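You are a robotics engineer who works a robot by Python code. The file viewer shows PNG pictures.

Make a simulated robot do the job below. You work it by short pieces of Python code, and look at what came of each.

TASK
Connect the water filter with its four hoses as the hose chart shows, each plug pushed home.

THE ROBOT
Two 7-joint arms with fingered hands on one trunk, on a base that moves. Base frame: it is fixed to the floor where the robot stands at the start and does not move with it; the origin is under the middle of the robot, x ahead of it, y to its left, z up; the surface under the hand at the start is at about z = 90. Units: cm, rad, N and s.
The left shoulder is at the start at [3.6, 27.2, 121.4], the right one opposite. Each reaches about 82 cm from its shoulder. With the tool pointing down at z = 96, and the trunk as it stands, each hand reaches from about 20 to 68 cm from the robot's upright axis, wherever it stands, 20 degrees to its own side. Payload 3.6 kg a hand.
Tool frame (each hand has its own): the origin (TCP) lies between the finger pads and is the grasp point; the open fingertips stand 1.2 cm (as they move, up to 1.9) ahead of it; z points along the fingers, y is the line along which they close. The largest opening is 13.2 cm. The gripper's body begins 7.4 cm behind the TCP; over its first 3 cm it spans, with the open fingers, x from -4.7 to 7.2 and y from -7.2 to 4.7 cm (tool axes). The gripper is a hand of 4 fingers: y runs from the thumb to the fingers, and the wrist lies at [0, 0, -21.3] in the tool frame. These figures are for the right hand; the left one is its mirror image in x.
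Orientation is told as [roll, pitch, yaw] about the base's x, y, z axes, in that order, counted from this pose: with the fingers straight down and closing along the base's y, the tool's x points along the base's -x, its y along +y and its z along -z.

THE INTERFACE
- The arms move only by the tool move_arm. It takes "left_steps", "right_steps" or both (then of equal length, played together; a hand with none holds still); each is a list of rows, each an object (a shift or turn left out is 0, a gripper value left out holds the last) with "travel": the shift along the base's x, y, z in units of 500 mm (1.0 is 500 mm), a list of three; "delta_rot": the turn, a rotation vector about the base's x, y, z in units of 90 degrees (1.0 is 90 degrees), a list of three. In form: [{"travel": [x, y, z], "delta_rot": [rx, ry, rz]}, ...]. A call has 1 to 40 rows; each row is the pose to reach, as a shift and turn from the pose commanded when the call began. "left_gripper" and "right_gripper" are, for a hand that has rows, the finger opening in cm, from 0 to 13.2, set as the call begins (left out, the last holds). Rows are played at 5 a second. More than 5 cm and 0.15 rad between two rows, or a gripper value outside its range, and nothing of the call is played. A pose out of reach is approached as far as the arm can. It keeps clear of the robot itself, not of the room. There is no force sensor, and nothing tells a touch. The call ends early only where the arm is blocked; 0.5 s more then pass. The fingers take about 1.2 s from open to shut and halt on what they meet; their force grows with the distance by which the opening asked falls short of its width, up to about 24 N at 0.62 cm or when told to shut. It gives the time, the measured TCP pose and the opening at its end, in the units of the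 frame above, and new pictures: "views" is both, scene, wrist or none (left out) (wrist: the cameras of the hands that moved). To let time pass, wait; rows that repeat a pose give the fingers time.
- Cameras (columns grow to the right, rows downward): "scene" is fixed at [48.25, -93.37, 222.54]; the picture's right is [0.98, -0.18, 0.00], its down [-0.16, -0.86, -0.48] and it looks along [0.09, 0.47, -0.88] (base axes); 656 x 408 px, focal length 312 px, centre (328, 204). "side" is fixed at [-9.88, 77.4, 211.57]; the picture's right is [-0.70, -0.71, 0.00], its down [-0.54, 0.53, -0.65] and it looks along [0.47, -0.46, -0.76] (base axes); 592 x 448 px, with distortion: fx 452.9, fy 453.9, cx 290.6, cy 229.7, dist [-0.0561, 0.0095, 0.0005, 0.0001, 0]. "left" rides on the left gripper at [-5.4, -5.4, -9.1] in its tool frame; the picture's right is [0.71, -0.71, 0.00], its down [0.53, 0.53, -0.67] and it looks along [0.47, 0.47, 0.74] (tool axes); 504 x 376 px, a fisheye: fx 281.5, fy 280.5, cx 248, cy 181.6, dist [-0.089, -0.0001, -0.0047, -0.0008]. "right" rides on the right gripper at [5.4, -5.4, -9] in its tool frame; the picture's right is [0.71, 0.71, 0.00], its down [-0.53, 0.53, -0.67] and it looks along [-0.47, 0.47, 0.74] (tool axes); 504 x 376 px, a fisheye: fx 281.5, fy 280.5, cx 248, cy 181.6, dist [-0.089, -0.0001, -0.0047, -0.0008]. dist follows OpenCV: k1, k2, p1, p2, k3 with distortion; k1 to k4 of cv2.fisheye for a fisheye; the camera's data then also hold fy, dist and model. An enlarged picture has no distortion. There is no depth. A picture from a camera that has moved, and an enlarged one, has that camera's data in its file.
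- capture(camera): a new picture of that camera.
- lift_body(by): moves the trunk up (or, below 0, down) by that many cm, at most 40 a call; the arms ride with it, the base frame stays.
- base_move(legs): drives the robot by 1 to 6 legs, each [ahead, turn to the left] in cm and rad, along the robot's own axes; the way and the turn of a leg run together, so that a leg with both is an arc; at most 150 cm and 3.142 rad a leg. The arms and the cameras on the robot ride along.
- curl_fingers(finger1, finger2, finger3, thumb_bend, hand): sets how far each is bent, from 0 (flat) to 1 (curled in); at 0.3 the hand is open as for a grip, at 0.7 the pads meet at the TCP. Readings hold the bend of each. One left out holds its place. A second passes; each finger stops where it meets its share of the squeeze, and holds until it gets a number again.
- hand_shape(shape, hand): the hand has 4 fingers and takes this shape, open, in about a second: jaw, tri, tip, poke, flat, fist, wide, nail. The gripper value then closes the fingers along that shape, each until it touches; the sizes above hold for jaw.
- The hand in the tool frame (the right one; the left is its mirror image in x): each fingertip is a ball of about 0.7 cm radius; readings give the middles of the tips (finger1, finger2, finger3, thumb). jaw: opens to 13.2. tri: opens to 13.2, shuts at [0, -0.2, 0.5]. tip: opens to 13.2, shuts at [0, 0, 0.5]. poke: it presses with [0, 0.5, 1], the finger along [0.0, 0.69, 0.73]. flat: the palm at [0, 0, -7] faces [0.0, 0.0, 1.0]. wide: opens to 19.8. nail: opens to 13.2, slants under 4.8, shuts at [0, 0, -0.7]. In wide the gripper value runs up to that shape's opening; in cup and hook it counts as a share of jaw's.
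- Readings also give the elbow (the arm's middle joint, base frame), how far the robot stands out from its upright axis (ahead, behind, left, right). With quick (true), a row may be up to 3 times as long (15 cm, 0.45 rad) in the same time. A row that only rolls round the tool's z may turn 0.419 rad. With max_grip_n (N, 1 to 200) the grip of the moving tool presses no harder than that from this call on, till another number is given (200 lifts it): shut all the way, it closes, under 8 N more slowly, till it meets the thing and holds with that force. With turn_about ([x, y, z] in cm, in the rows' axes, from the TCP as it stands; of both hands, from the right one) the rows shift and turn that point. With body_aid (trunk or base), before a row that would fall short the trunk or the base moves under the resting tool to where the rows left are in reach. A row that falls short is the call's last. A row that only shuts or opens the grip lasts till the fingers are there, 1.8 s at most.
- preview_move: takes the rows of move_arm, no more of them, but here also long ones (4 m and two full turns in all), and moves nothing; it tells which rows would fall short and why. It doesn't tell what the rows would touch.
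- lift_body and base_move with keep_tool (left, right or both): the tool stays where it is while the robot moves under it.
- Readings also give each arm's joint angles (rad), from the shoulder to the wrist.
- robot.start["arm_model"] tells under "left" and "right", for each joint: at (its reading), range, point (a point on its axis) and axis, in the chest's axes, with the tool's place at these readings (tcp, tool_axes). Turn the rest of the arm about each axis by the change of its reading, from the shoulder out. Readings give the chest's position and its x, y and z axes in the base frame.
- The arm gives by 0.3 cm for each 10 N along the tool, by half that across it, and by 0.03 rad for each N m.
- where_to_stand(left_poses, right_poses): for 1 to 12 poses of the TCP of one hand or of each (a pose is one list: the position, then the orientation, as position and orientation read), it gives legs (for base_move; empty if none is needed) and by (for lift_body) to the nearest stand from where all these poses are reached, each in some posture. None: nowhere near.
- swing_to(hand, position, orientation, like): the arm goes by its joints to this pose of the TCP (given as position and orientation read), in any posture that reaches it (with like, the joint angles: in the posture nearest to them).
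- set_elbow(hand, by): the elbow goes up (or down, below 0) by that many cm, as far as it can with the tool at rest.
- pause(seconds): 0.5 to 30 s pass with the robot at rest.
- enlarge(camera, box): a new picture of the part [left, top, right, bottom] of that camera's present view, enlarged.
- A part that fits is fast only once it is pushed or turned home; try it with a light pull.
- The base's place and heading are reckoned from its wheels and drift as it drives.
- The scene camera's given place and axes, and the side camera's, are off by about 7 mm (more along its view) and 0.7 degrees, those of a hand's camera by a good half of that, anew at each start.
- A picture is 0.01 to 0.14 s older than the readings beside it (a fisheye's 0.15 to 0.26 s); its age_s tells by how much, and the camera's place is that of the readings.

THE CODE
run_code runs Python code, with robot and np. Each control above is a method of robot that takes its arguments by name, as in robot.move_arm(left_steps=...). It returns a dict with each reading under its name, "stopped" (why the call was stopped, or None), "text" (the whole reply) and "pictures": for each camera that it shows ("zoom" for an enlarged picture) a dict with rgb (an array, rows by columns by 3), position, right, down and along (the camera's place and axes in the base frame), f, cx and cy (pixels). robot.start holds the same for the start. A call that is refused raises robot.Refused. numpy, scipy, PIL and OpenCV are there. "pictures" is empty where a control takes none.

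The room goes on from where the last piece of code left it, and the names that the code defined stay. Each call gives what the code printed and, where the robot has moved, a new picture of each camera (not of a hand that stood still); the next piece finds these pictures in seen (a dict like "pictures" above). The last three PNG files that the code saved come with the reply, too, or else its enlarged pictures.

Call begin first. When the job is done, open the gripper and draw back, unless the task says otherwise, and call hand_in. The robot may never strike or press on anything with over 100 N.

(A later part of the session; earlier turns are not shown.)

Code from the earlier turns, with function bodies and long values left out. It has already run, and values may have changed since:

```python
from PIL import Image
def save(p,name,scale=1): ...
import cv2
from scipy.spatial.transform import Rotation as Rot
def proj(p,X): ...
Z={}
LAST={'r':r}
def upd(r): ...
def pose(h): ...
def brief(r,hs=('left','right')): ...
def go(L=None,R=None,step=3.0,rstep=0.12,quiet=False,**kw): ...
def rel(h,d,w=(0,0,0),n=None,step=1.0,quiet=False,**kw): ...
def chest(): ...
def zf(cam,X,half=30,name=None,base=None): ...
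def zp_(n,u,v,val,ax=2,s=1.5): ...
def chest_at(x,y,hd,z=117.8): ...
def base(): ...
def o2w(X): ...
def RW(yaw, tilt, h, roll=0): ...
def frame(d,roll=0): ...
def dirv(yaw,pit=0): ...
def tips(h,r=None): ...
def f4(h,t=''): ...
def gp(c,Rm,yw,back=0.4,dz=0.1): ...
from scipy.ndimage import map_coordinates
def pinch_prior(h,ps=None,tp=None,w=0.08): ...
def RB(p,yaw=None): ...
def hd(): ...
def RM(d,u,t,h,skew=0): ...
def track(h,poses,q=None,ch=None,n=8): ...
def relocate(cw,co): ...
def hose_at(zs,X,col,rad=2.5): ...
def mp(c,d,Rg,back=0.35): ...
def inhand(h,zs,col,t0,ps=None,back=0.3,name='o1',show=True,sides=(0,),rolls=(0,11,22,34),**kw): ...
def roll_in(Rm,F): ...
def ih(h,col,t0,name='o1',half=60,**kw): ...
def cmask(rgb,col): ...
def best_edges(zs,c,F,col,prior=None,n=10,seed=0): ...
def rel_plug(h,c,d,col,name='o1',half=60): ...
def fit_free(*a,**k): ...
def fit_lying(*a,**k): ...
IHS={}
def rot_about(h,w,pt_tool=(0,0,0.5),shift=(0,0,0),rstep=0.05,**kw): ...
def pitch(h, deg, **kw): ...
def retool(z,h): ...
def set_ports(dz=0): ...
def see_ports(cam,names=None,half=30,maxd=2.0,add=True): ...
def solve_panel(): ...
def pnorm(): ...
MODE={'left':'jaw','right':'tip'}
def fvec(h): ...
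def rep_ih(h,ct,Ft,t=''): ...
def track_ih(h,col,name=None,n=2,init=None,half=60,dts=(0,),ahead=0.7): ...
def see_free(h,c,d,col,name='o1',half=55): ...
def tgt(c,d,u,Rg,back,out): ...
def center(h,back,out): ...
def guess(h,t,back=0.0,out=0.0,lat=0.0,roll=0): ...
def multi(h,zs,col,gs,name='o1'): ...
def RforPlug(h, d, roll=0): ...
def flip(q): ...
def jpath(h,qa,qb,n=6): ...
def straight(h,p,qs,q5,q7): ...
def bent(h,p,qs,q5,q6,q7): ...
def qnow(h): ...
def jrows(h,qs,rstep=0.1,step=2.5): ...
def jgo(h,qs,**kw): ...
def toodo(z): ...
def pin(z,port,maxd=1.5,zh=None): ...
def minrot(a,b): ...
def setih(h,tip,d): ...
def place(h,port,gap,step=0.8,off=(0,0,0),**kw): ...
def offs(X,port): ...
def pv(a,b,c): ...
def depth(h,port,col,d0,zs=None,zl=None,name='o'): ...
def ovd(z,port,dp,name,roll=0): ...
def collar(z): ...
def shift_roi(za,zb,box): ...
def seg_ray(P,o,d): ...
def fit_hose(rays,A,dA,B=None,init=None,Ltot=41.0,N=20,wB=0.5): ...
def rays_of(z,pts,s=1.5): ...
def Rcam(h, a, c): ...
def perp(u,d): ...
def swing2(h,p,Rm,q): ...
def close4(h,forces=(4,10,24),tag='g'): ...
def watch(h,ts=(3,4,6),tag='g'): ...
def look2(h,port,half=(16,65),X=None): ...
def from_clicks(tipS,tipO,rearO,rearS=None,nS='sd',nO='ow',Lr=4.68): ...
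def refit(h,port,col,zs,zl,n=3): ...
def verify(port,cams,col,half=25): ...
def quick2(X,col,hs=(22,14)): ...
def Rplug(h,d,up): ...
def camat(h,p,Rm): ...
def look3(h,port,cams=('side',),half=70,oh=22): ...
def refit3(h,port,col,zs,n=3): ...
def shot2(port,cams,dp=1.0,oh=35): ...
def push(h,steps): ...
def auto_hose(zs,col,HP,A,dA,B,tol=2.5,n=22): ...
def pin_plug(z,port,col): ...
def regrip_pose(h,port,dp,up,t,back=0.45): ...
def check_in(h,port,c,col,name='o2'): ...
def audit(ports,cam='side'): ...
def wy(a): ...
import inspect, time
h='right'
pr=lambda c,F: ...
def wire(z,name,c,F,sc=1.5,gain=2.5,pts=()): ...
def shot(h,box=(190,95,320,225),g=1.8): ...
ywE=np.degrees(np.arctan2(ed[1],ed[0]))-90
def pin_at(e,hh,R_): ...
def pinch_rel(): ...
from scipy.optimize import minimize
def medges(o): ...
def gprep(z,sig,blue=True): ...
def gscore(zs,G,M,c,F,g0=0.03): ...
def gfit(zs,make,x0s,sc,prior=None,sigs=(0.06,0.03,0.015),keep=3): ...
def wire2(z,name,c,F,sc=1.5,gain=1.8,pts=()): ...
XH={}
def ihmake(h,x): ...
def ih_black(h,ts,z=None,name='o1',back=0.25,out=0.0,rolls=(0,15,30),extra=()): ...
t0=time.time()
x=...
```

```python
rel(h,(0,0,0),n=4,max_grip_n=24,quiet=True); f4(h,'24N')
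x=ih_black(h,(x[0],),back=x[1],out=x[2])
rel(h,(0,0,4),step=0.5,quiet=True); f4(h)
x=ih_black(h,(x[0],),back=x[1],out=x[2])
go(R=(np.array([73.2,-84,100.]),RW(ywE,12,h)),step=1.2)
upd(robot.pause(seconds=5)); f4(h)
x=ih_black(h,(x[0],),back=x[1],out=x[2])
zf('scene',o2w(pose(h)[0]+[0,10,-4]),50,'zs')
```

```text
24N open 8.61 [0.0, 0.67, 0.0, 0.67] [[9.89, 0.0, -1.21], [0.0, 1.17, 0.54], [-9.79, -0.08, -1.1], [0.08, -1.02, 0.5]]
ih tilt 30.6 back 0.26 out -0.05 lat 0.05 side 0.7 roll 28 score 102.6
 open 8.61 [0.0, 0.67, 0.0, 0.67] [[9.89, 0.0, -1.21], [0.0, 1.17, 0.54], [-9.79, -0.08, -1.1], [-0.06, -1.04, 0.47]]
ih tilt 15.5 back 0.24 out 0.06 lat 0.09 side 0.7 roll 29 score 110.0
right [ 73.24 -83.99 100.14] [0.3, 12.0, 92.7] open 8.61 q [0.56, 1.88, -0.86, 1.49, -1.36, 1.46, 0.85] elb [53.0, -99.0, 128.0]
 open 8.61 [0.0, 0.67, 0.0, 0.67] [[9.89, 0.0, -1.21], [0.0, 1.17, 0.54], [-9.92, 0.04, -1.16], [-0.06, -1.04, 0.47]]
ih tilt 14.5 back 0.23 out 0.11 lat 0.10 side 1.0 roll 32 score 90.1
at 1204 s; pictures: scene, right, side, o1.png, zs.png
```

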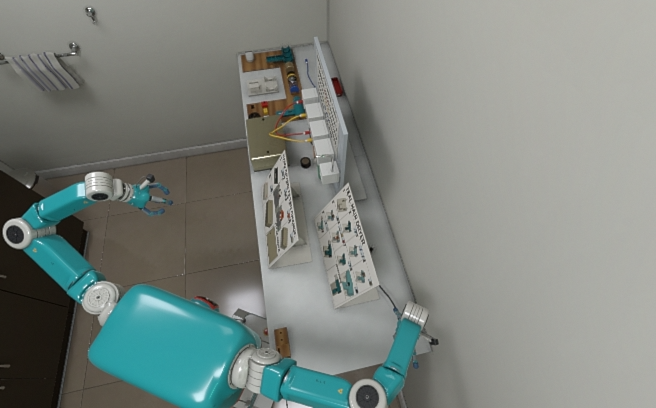

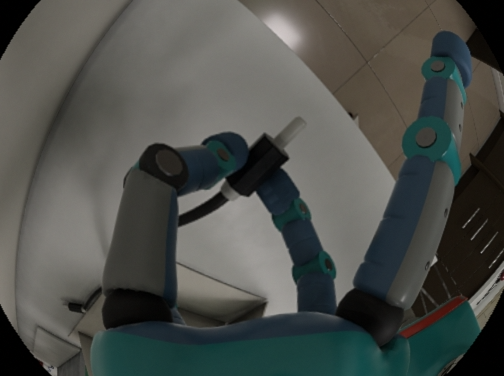

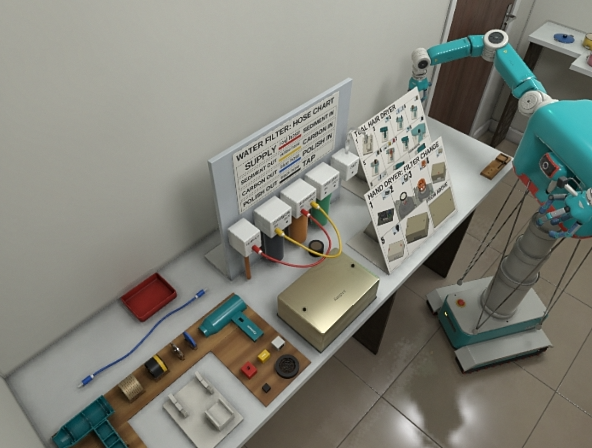

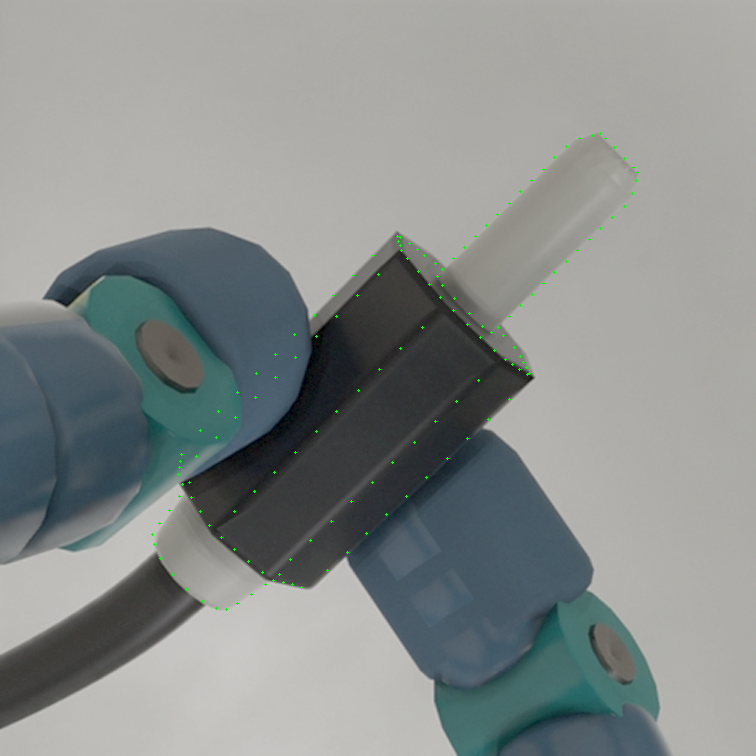

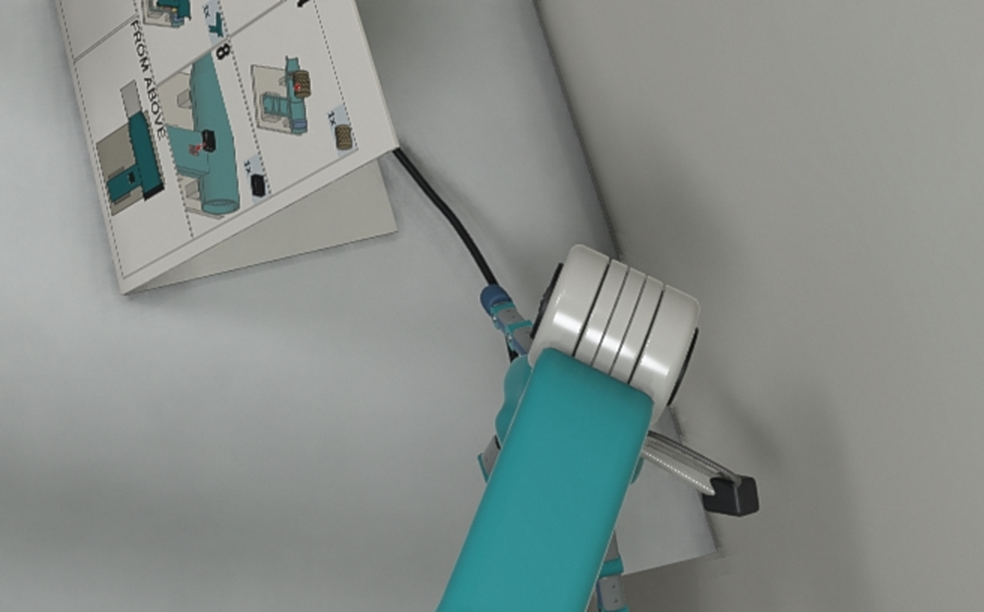

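```python
Rq=RW(ywE,-2,h)
go(R=(pin_at(1.5,1.2,Rq),Rq),step=1.0,quiet=True); print(pinch_rel())
rel(h,(0,0,0),n=5,max_grip_n=4,quiet=True); f4(h,'4N')
x=ih_black(h,(x[0],),back=x[1],out=x[2])
rel(h,(0,0,-1.2),step=0.2,quiet=True); print(pinch_rel()); x=ih_black(h,(x[0],x[0]+6),back=x[1],out=x[2])
for k in range(6):
    rel(h,(0,0,-0.15),n=4,quiet=True); print(pinch_rel(),LAST['r']['right_fingertips'][1::2]); x=ih_black(h,(x[0],x[0]+6),back=x[1],out=x[2])
    if x[0]>37 or abs(x[2])>0.22: break
wire2(Z['ih_right'],'o2',pose(h)[0]+pose(h)[1]@IHS[h][0],pose(h)[1]@IHS[h][1])
rel(h,(0,0,1.2),step=0.2,quiet=True); print(pinch_rel()); x=ih_black(h,(x[0],x[0]-8,x[0]-15),back=x[1],out=x[2])
```

```text
(np.float64(1.36), np.float64(1.15))
4N open 8.76 [0.0, 0.67, 0.0, 0.67] [[10.0, -0.02, -1.32], [0.01, 1.31, 0.52], [-10.06, -0.05, -1.46], [-0.03, -1.17, 0.52]]
ih tilt 12.0 back 0.24 out 0.13 lat 0.05 side 1.4 roll -16 score 114.4
(np.float64(1.43), np.float64(0.02))
ih tilt 16.3 back 0.26 out 0.11 lat 0.05 side 1.2 roll 33 score 116.0
(np.float64(1.62), np.float64(-0.06)) [[0.01, 1.31, 0.52], [-0.03, -1.17, 0.52]]
ih tilt 21.6 back 0.28 out 0.18 lat 0.09 side -0.1 roll 30 score 116.8
(np.float64(1.42), np.float64(-0.39)) [[0.01, 1.31, 0.52], [-0.03, -1.17, 0.52]]
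ih tilt 25.3 back 0.30 out 0.18 lat 0.09 side 0.5 roll 29 score 98.8
(np.float64(1.44), np.float64(-0.45)) [[0.01, 1.31, 0.52], [-0.03, -1.17, 0.52]]
ih tilt 31.1 back 0.29 out 0.05 lat 0.02 side 1.2 roll 31 score 100.6
(np.float64(1.63), np.float64(-0.74)) [[0.01, 1.31, 0.52], [-0.03, -1.17, 0.52]]
ih tilt 32.4 back 0.32 out 0.03 lat 0.03 side 1.4 roll -12 score 100.9
(np.float64(1.54), np.float64(-0.65)) [[-0.04, 1.23, 0.5], [-0.03, -1.17, 0.52]]
ih tilt 33.1 back 0.33 out 0.02 lat 0.01 side 2.5 roll 32 score 102.7
(np.float64(1.5), np.float64(-0.95)) [[-0.04, 1.23, 0.5], [-0.03, -1.17, 0.52]]
ih tilt 36.9 back 0.33 out -0.00 lat 0.01 side 1.1 roll 33 score 111.6
(np.float64(1.44), np.float64(0.34))
ih tilt 27.4 back 0.32 out -0.03 lat 0.01 side 1.6 roll 29 score 98.3
at 1219 s; pictures: scene, right, side, o2.png, o1.png
```

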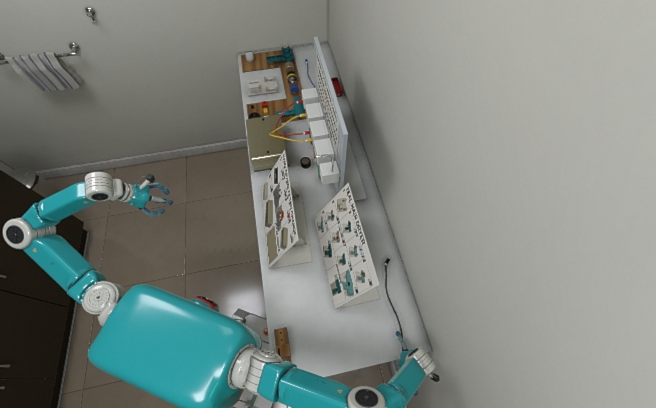

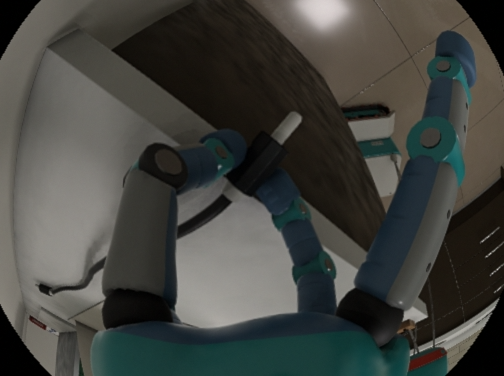

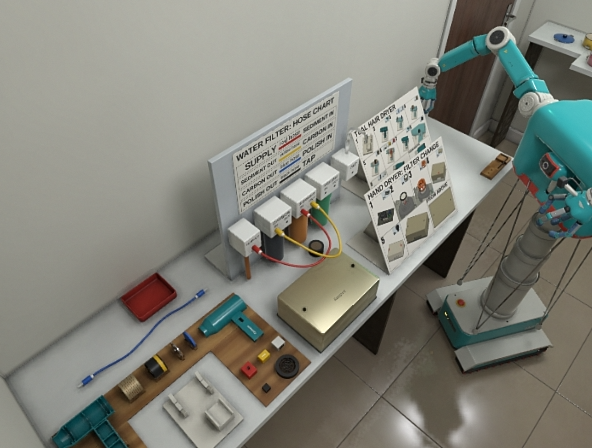

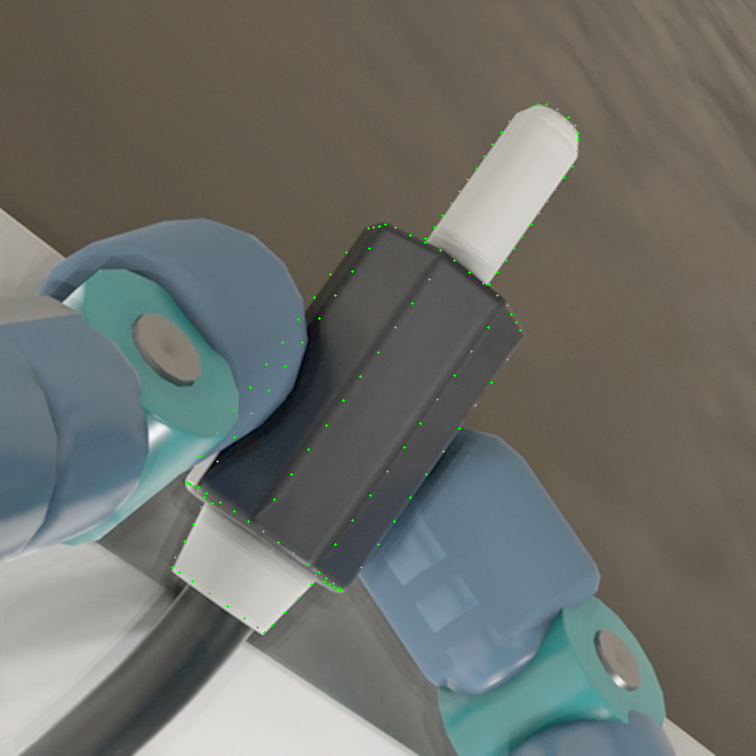

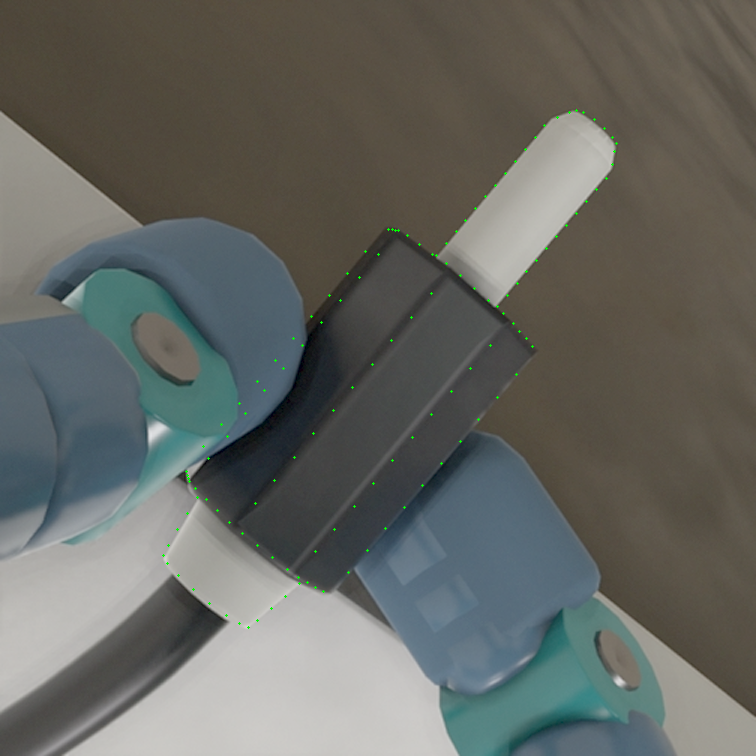

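```python
rel(h,(0,0,0),n=4,max_grip_n=24,quiet=True); f4(h,'24N')
x=ih_black(h,(x[0],),back=x[1],out=x[2])
rel(h,(0,0,2),step=0.5,quiet=True); f4(h)
x=ih_black(h,(x[0],),back=x[1],out=x[2])
upd(robot.pause(seconds=6)); f4(h)
x=ih_black(h,(x[0],),back=x[1],out=x[2])
```

```text
24N open 8.76 [0.0, 0.67, 0.0, 0.67] [[10.0, -0.02, -1.32], [-0.04, 1.23, 0.5], [-9.86, 0.0, -1.17], [-0.03, -1.17, 0.52]]
ih tilt 14.0 back 0.28 out -0.07 lat 0.03 side 1.6 roll 29 score 117.4
 open 8.76 [0.0, 0.67, 0.0, 0.67] [[10.0, -0.02, -1.32], [-0.04, 1.23, 0.5], [-9.86, 0.0, -1.17], [-0.03, -1.17, 0.52]]
ih tilt 9.9 back 0.27 out -0.07 lat 0.04 side 1.7 roll 29 score 112.7
 open 8.76 [0.0, 0.67, 0.0, 0.67] [[10.0, -0.02, -1.32], [-0.04, 1.23, 0.5], [-9.86, 0.0, -1.17], [-0.03, -1.17, 0.52]]
ih tilt 8.5 back 0.27 out -0.09 lat 0.03 side 1.8 roll 29 score 113.7
at 1232 s; pictures: scene, right, side, o1.png
```

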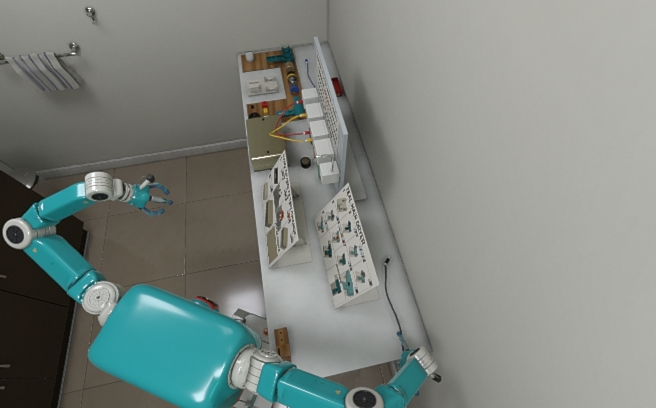

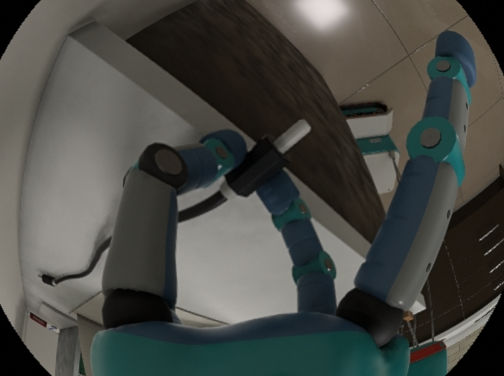

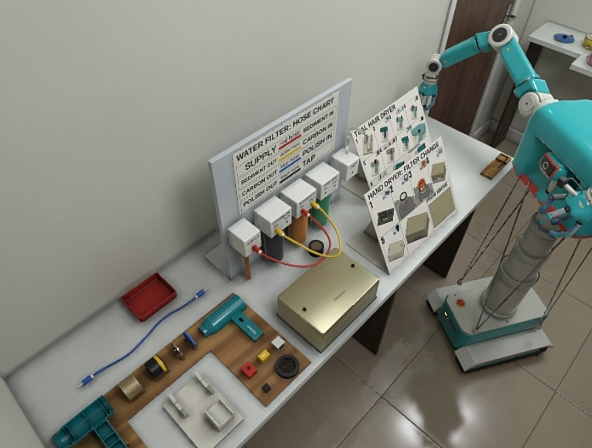

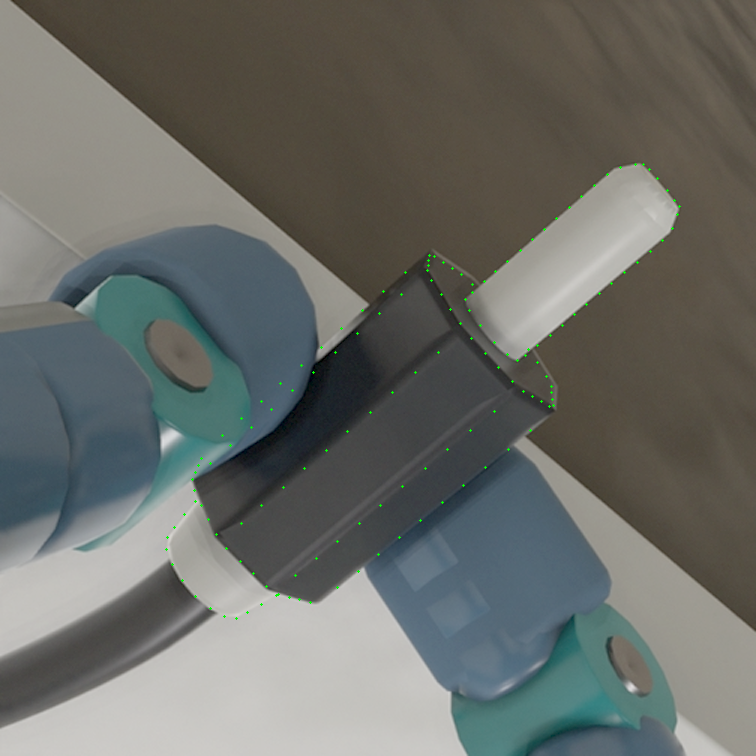

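```python
ims=[shot(h)]
upd(robot.curl_fingers(finger2=0.9,thumb_bend=0.9,hand=h)); f4(h,'curl .9'); ims.append(shot(h))
upd(robot.pause(seconds=2)); f4(h); ims.append(shot(h))
x=ih_black(h,(x[0],),back=x[1],out=x[2])
Image.fromarray(np.hstack(ims)).save('g.png')
```

```text
curl .9 open 8.7 [0.0, 0.64, 0.0, 0.68] [[10.0, -0.02, -1.32], [0.03, 1.58, 0.65], [-9.86, 0.0, -1.17], [-0.03, -0.66, 0.37]]
 open 8.7 [0.0, 0.64, 0.0, 0.68] [[10.0, -0.02, -1.32], [0.03, 1.58, 0.65], [-9.86, 0.0, -1.17], [-0.03, -0.66, 0.37]]
ih tilt 7.6 back 0.27 out -0.16 lat 0.51 side 0.0 roll -7 score 111.9
at 1234 s; pictures: scene, side, o1.png, g.png
```

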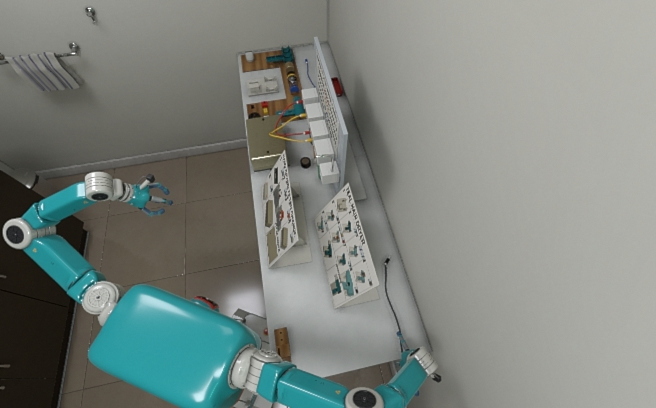

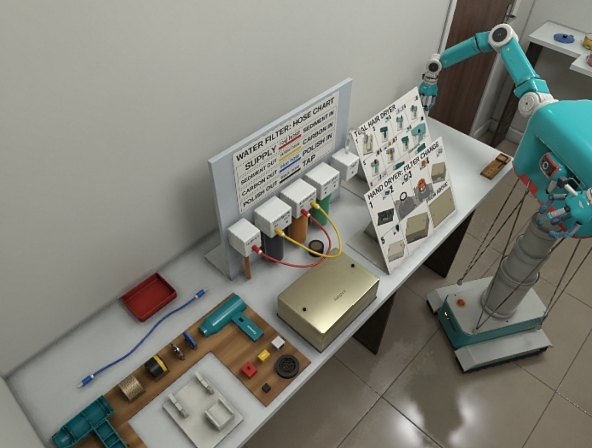

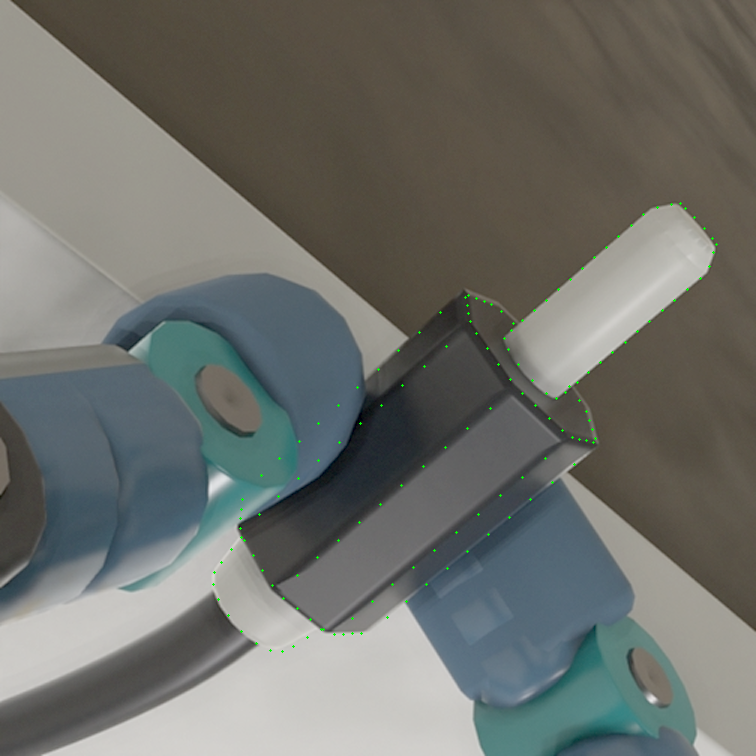

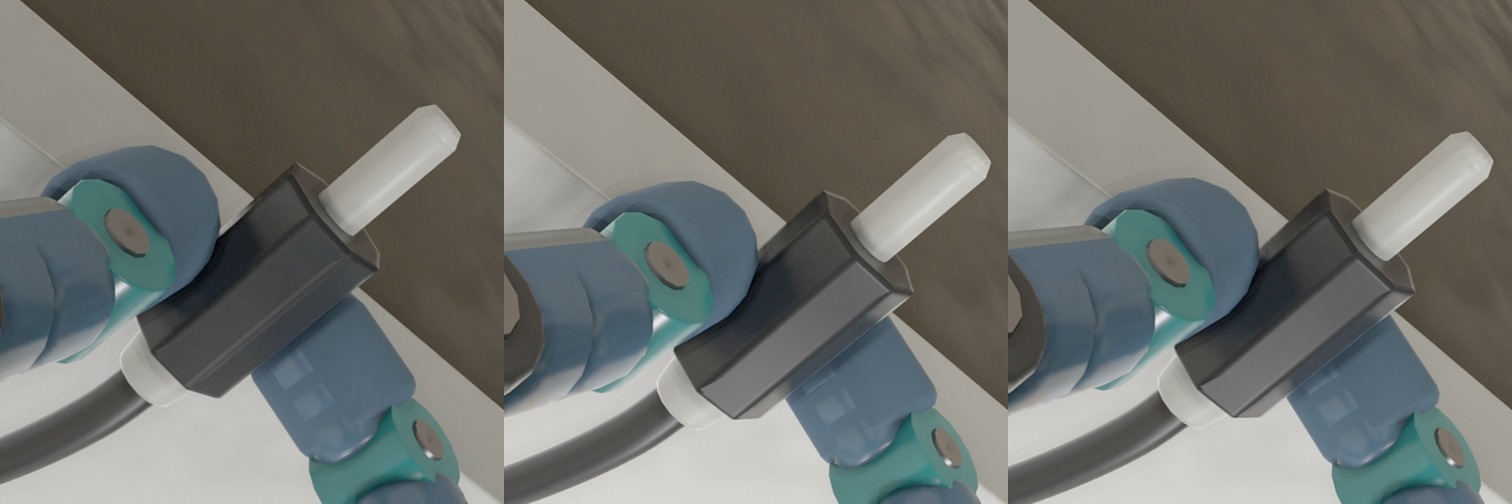

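```python
Rq=RW(ywE,3,h)
go(R=(pin_at(-4,1.3,Rq),Rq),step=0.8,quiet=True); print(pinch_rel())
ims=[shot(h)]
rel(h,(0,0,0),n=4,right_gripper=0,max_grip_n=24,quiet=True); f4(h,LAST['r']['right_shape']); ims.append(shot(h))
upd(robot.pause(seconds=3)); f4(h); ims.append(shot(h))
x=ih_black(h,(x[0],),back=x[1],out=x[2])
Image.fromarray(np.hstack(ims)).save('g.png')
```

```text
(np.float64(-3.94), np.float64(1.24))
tip open 1.14 [0.18, 0.66, 0.18, 0.68] [[8.48, 0.02, 0.0], [0.01, 1.41, 0.49], [-8.35, 0.0, -0.11], [-0.01, -0.71, 0.26]]
 open 0.93 [0.28, 0.72, 0.27, 0.72] [[7.58, 0.01, 0.29], [-0.06, 0.5, 0.07], [-7.68, -0.01, 0.37], [0.03, 0.11, -0.11]]
ih tilt 3.5 back 0.24 out 0.13 lat 0.30 side -0.8 roll 44 score 20.2
at 1240 s; pictures: scene, right, side, o1.png, g.png
```

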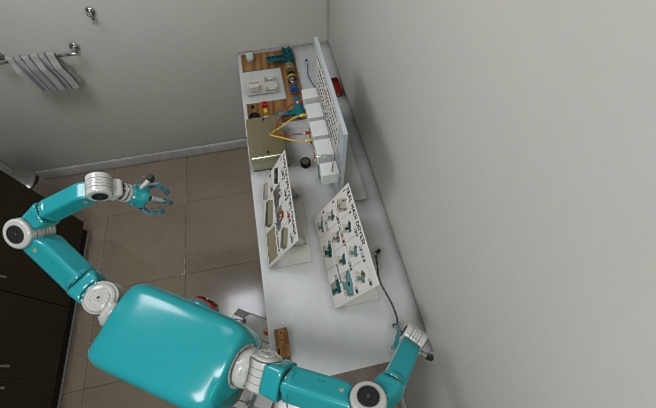

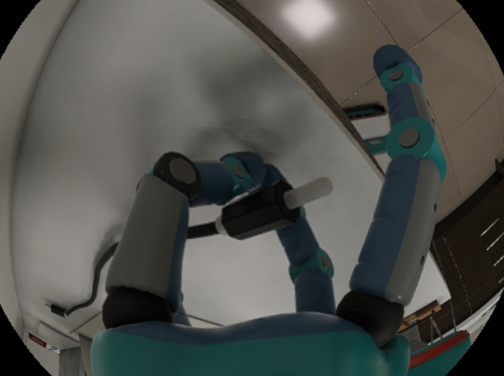

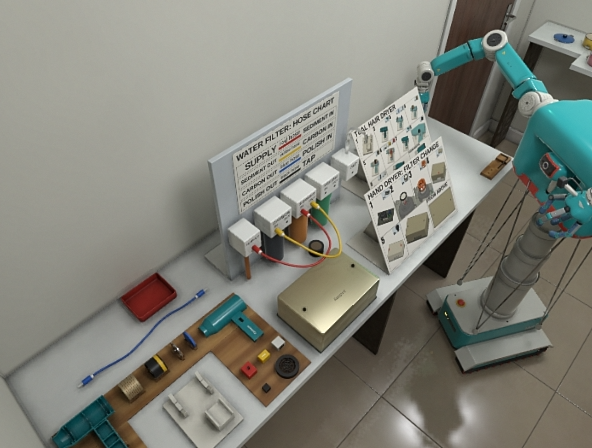

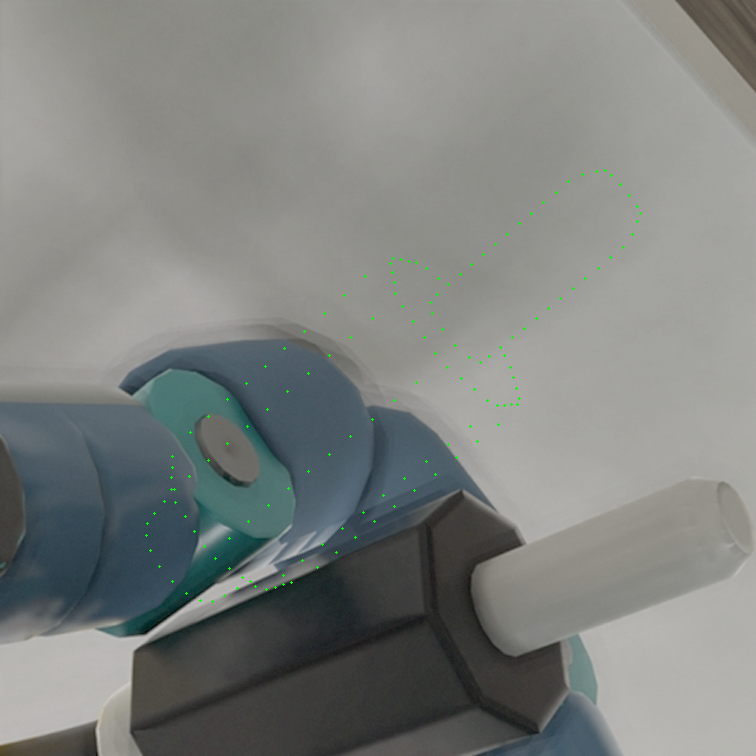

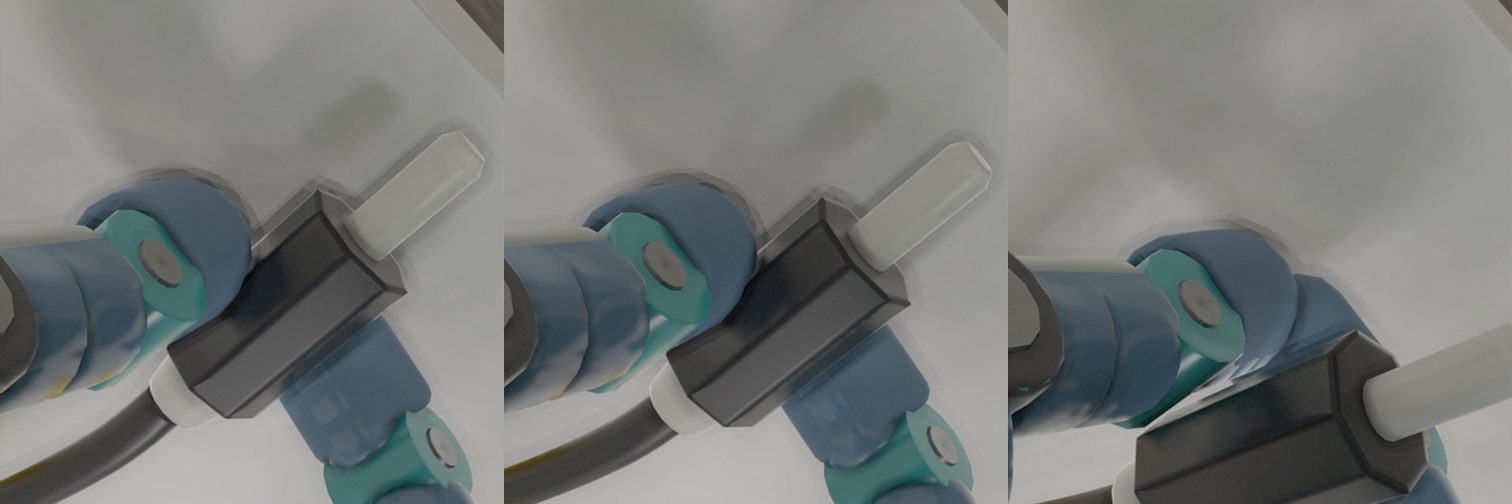

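```python
Rq=RW(ywE,0,h)
go(R=(pin_at(-5.5,0.55,Rq),Rq),step=0.6,quiet=True); print(pinch_rel())
rel(h,(0,0,0.35),n=1,right_gripper=1.6,quiet=True); f4(h)
rel(h,(0,0,0),n=4,right_gripper=3.8,quiet=True); f4(h)
rel(h,(0,0,2.0),step=0.5,quiet=True)
c0=pose(h)[0].copy(); c0[2]=90.76
z=retool(zf(h,c0,70),h); Z['l1']=z; save(z,'o1.png',1.5)
```

```text
(np.float64(-5.53), np.float64(0.76))
 open 1.21 [0.08, 0.68, 0.08, 0.66] [[9.5, -0.07, -0.82], [0.02, 1.14, 0.45], [-9.39, 0.07, -0.67], [-0.03, -1.2, 0.49]]
 open 3.73 [0.07, 0.59, 0.06, 0.58] [[9.45, 0.05, -0.69], [0.02, 2.58, 0.55], [-9.61, 0.01, -0.94], [0.03, -2.68, 0.53]]
at 1245 s; pictures: scene, right, side, o1.png
```

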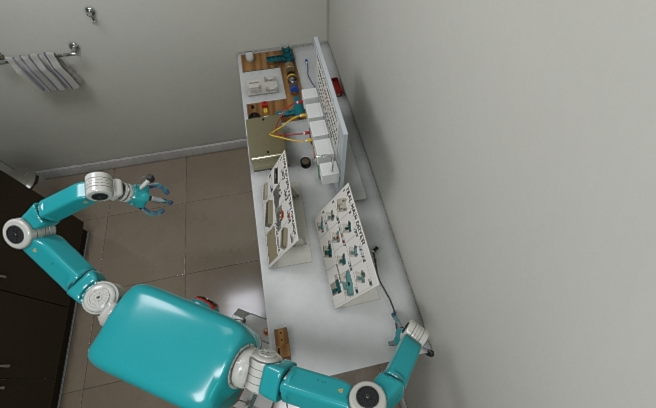

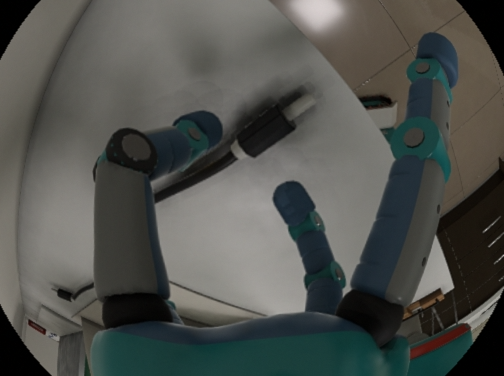

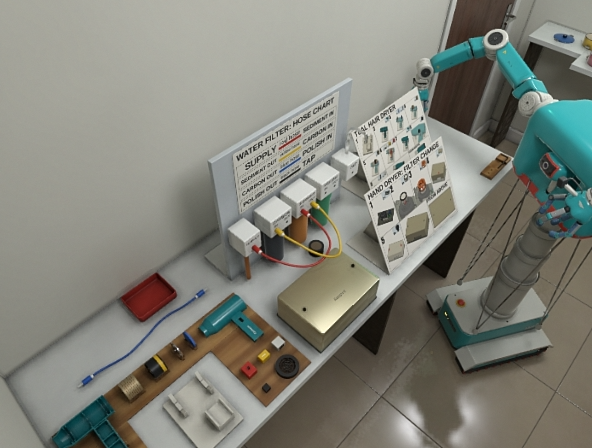

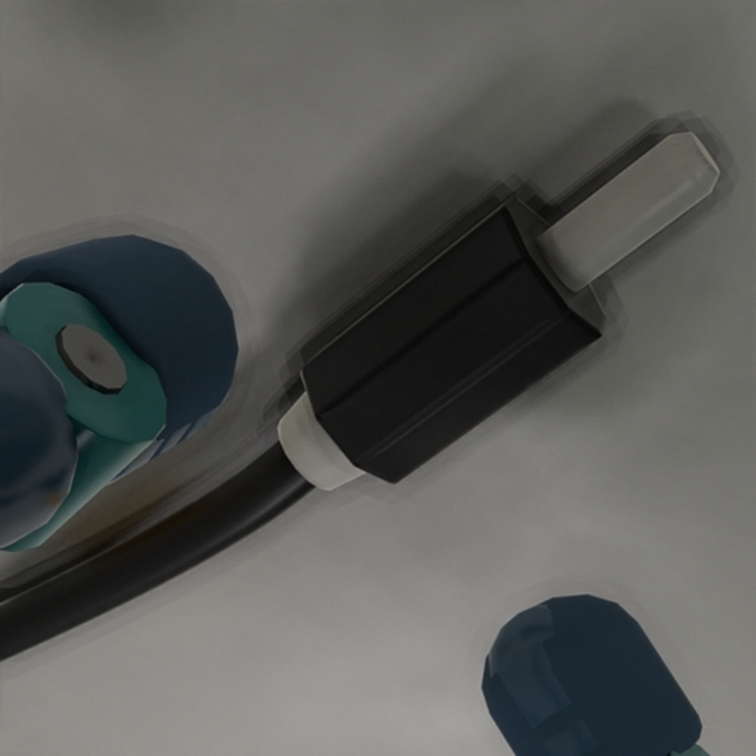

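```python
def lie_g(zs,c,yw,name='o1',zc=90.77):
    make=lambda x:(np.array([x[0],x[1],zc]),frame(dirv(x[2]),np.radians(x[3])))
    x,s=gfit(zs,make,[(c[0],c[1],yw,r) for r in (0,15,30)],(.1,.1,2,6)); c,F=make(x); print('lying',c,'yaw %.1f roll %.0f score %.1f'%(x[2],x[3],s)); wire2(zs[-1],name,c,F); return c,x[2]
c1=zp_('l1',455,340,90.77); t1=zp_('l1',705,155,90.77); yw=np.degrees(np.arctan2(*(t1-c1)[1::-1])); print(c1,yw)
cb,yw=lie_g([Z['l1']],c1,yw)
Rp=RW(yw,0,h)
go(R=(gp(cb,Rp,yw,0.33,1.0),Rp),step=0.6,quiet=True)
cb,yw=lie_g([retool(zf(h,cb,60),h)],cb,yw,'o1')
Rp=RW(yw,0,h)
go(R=(gp(cb,Rp,yw,0.33,0.04),Rp),step=0.3,quiet=True)
cb,yw=lie_g([retool(zf(h,cb,65),h)],cb,yw,'o2')
tp=tips(h); m=(tp[1]+tp[3])/2; print(m,'back',(cb-m)@dirv(yw),'lat',(cb-m)@dirv(yw+90),'dz',m[2]-cb[2])
```

```text
[ 73.12 -85.85  90.77] -91.16422180318193
lying [ 73.1  -85.78  90.77] yaw -90.4 roll 22 score 115.7
lying [ 73.14 -85.87  90.77] yaw -90.4 roll 26 score 111.5
lying [ 73.17 -85.86  90.77] yaw -90.1 roll 22 score 106.5
[ 73.13 -85.6   90.73] back 0.267542837454751 lat 0.04473362485185872 dz -0.04004972999167933
at 1247 s; pictures: scene, right, side, o1.png, o2.png
```

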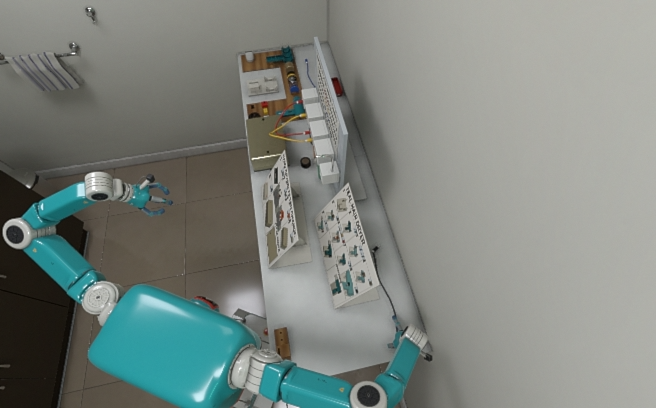

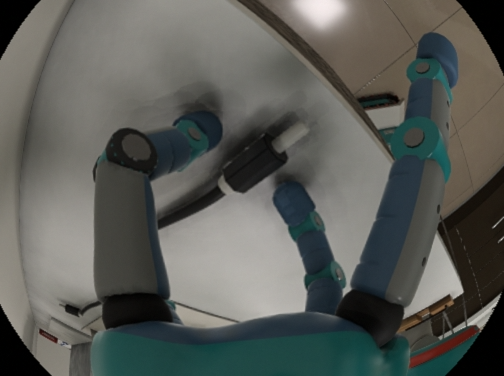

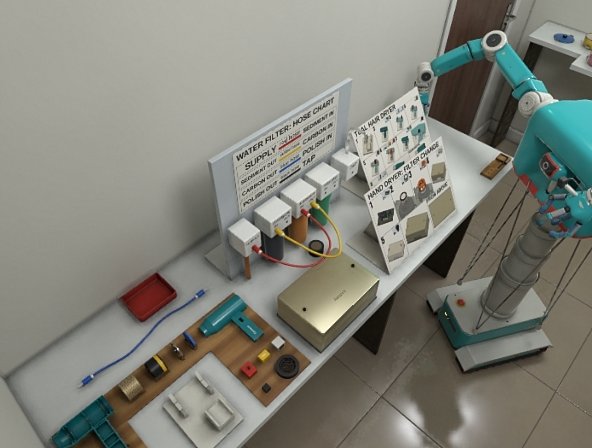

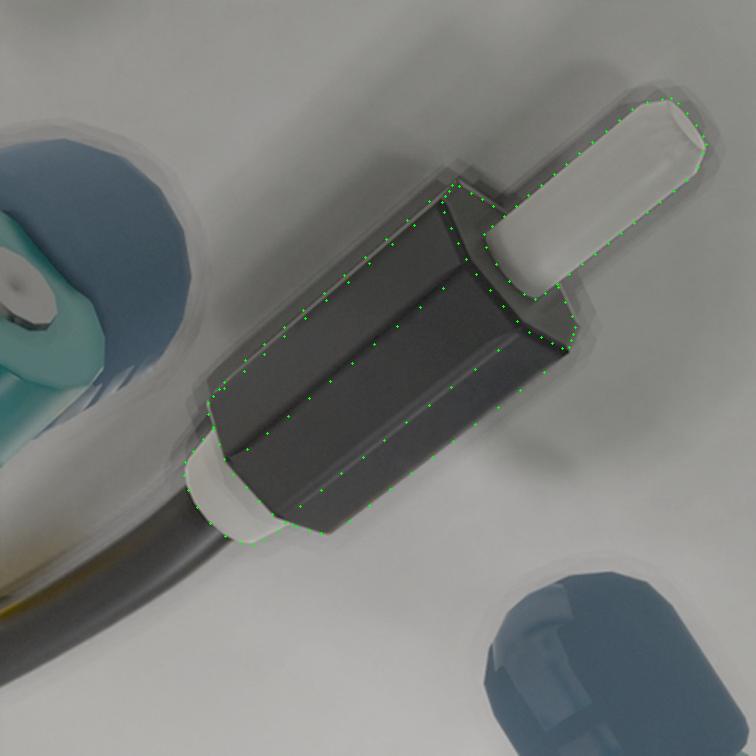

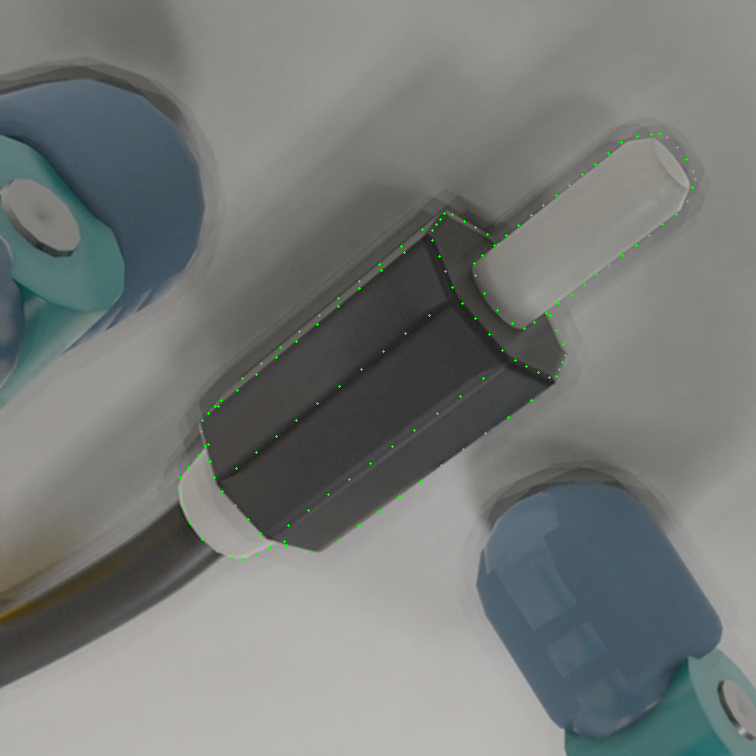

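```python
rel(h,np.array([0,0,0.07])-0.05*dirv(yw),n=1,quiet=True); print(pose(h)[0])
rel(h,(0,0,0),n=6,right_gripper=0,max_grip_n=24,quiet=True); f4(h,'shut')
rel(h,(0,0,3),step=0.5,quiet=True); f4(h,'up')
x=ih_black(h,(0,),back=0.3)
upd(robot.pause(seconds=8)); f4(h)
x=ih_black(h,(0,),back=0.3)
```

```text
[ 73.09 -85.59  91.27]
shut open 1.22 [0.17, 0.66, 0.23, 0.67] [[8.37, 0.02, -0.01], [-0.04, 1.31, 0.56], [-7.91, 0.05, 0.17], [0.0, -0.96, 0.37]]
up open 1.22 [0.18, 0.66, 0.26, 0.67] [[8.28, 0.0, 0.19], [-0.04, 1.31, 0.56], [-7.7, -0.04, 0.4], [0.0, -0.96, 0.37]]
ih tilt 0.3 back 0.21 out 0.08 lat 0.27 side 2.2 roll -9 score 87.6
 open 1.22 [0.18, 0.66, 0.26, 0.67] [[8.28, 0.0, 0.19], [-0.04, 1.31, 0.56], [-7.7, -0.04, 0.4], [0.0, -0.96, 0.37]]
ih tilt -0.1 back 0.20 out 0.12 lat 0.29 side 1.8 roll 33 score 87.7
at 1260 s; pictures: scene, right, side, o1.png
```

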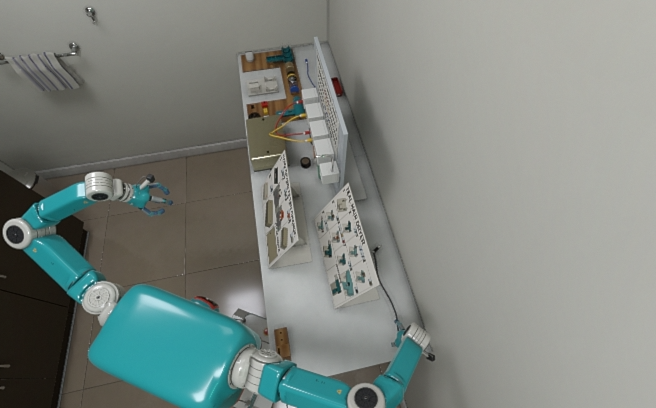

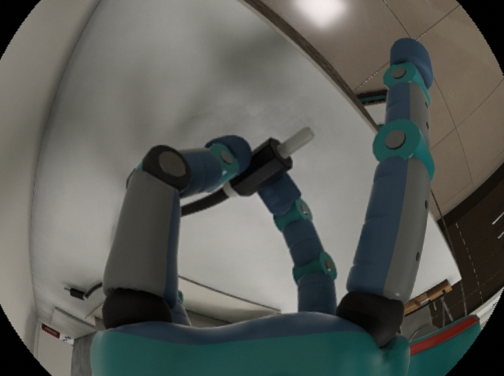

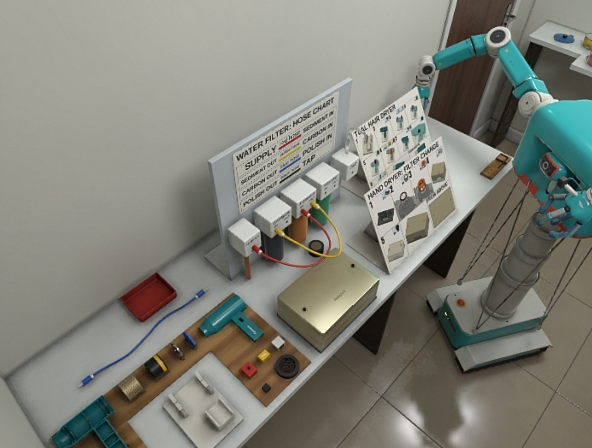

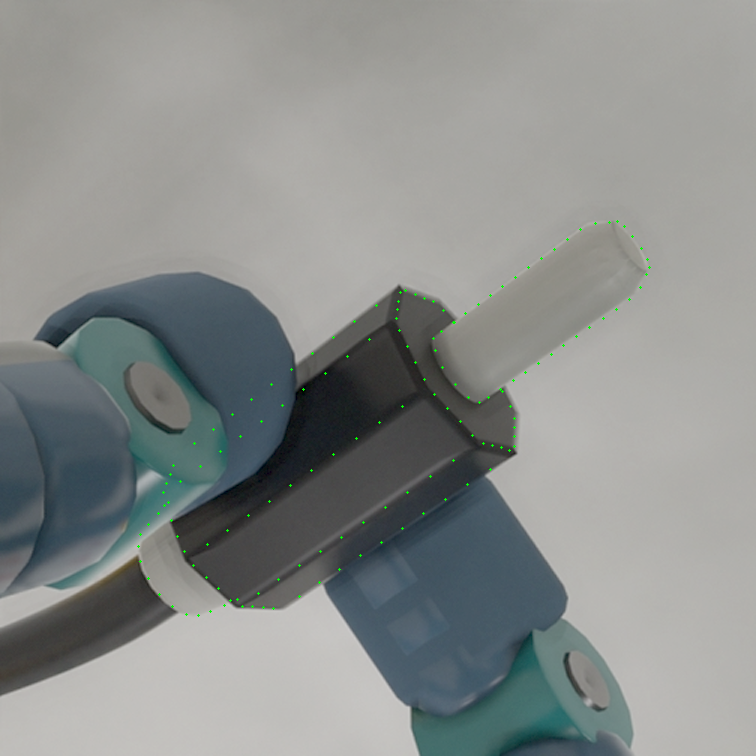

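```python
b=base(); ch=chest_at(b[0],b[1],hd(),126.6); print(hd(), chest()[0])
q=track(h,[((73,-85,102),RW(-90,0,h)),((72,-82,118),RW(-80,15,h)),((70,-80,137),RW(-50,28,h)),((60,-80,145),RW(-10,32,h)),(RB((45,-35,150)),RW(hd()-25,32,h)),(RB((45,-15,152)),RW(hd()+10,32,h)),(RB((45,0,152)),RW(hd()+40,32,h))],ch=ch)
```

```text
60.33245582727568 [ -0.34 -75.47 118.67]
right [ 73 -85 102] [ 0.39  1.94 -0.98  1.5  -1.11  1.05  0.73] err 0.0 margin 0.59 elbow [  52. -100.  136.] wrist [ 73. -85. 123.]
right [ 72 -82 118] [ 0.67  1.89 -0.66  1.5  -1.44  1.79  0.78] err 0.0 margin 0.20 elbow [ 53. -99. 137.] wrist [ 71. -77. 139.]
right [ 70 -80 137] [ 2.81  1.64 -2.55  1.4  -1.57  1.99  0.23] err 2.8 margin 0.00 elbow [ 50. -95. 146.] wrist [ 65. -72. 156.]
right [ 60 -80 145] [ 2.95  1.66 -2.32  1.63 -1.55  1.99 -0.19] err 8.3 margin 0.00 elbow [ 49. -96. 147.] wrist [ 53. -72. 162.]
right [ 51.9 -53.9 150. ] [ 2.55  1.27 -1.77  1.43 -1.3   1.78 -0.58] err 6.0 margin 0.00 elbow [ 46. -85. 153.] wrist [ 43. -60. 168.]
right [ 34.6 -44.  152. ] [ 2.49  0.97 -1.53  1.32 -1.11  1.64 -0.82] err 0.0 margin 0.22 elbow [ 41. -77. 155.] wrist [ 31. -55. 170.]
right [ 21.5 -36.5 152. ] [ 2.42  0.65 -1.37  1.02 -1.02  1.55 -1.22] err 0.0 margin 0.36 elbow [ 35. -69. 154.] wrist [ 24. -48. 170.]
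at 1260 s; pictures: none, as the robot has not moved
```

```python
r=upd(robot.lift_body(by=16)); brief(r,['left','right']); print(chest()[0]); f4(h)
track(h,[((72,-82,124),RW(-75,15,h)),((70,-82,138),RW(-45,25,h)),((64,-84,146),RW(-10,32,h))])
go(R=(np.array([72,-82,124.]),RW(-75,15,h)),step=1.5,rstep=0.06); f4(h)
x=ih_black(h,(0,-8),back=0.25)
```

```text
left [ -5.51 -27.29 139.82] [-22.4, -20.7, 69.1] open 5.03 q [1.28, 1.5, -0.51, 2.05, -1.21, 1.56, -0.49] elb [-40.0, -34.0, 144.0]
right [ 73.09 -85.42 110.25] [-0.2, -0.2, 89.4] open 1.22 q [0.2, 1.94, -0.79, 1.5, -1.1, 1.06, 0.74] elb [52.0, -101.0, 144.0]
[ -0.64 -75.69 134.83]
 open 1.22 [0.18, 0.66, 0.26, 0.67] [[8.28, 0.0, 0.19], [-0.04, 1.31, 0.56], [-7.7, -0.04, 0.4], [0.0, -0.96, 0.37]]
right [ 72 -82 124] [ 0.49  1.87 -0.52  1.53 -1.47  1.73  0.72] err 0.0 margin 0.26 elbow [ 53. -99. 144.] wrist [ 71. -77. 145.]
right [ 70 -82 138] [ 0.24  2.05 -0.01  1.6  -1.51  1.91  0.24] err 0.1 margin 0.00 elbow [  50. -100.  150.] wrist [ 64. -76. 157.]
right [ 64 -84 146] [ 0.91  2.39 -0.52  1.9  -1.35  1.7  -0.32] err 0.0 margin 0.13 elbow [  41. -107.  154.] wrist [ 53. -82. 164.]
right [ 72.09 -81.95 124.21] [0.1, 15.1, 105.0] open 1.22 q [0.47, 1.87, -0.49, 1.52, -1.47, 1.74, 0.72] elb [52.0, -99.0, 144.0]
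 open 1.22 [0.18, 0.66, 0.26, 0.67] [[8.28, 0.0, 0.19], [-0.04, 1.31, 0.56], [-7.7, -0.04, 0.4], [0.0, -0.96, 0.37]]
ih tilt -3.9 back 0.28 out -0.03 lat 0.20 side 1.1 roll 34 score 99.8
at 1265 s; pictures: scene, right, left, side, o1.png
```

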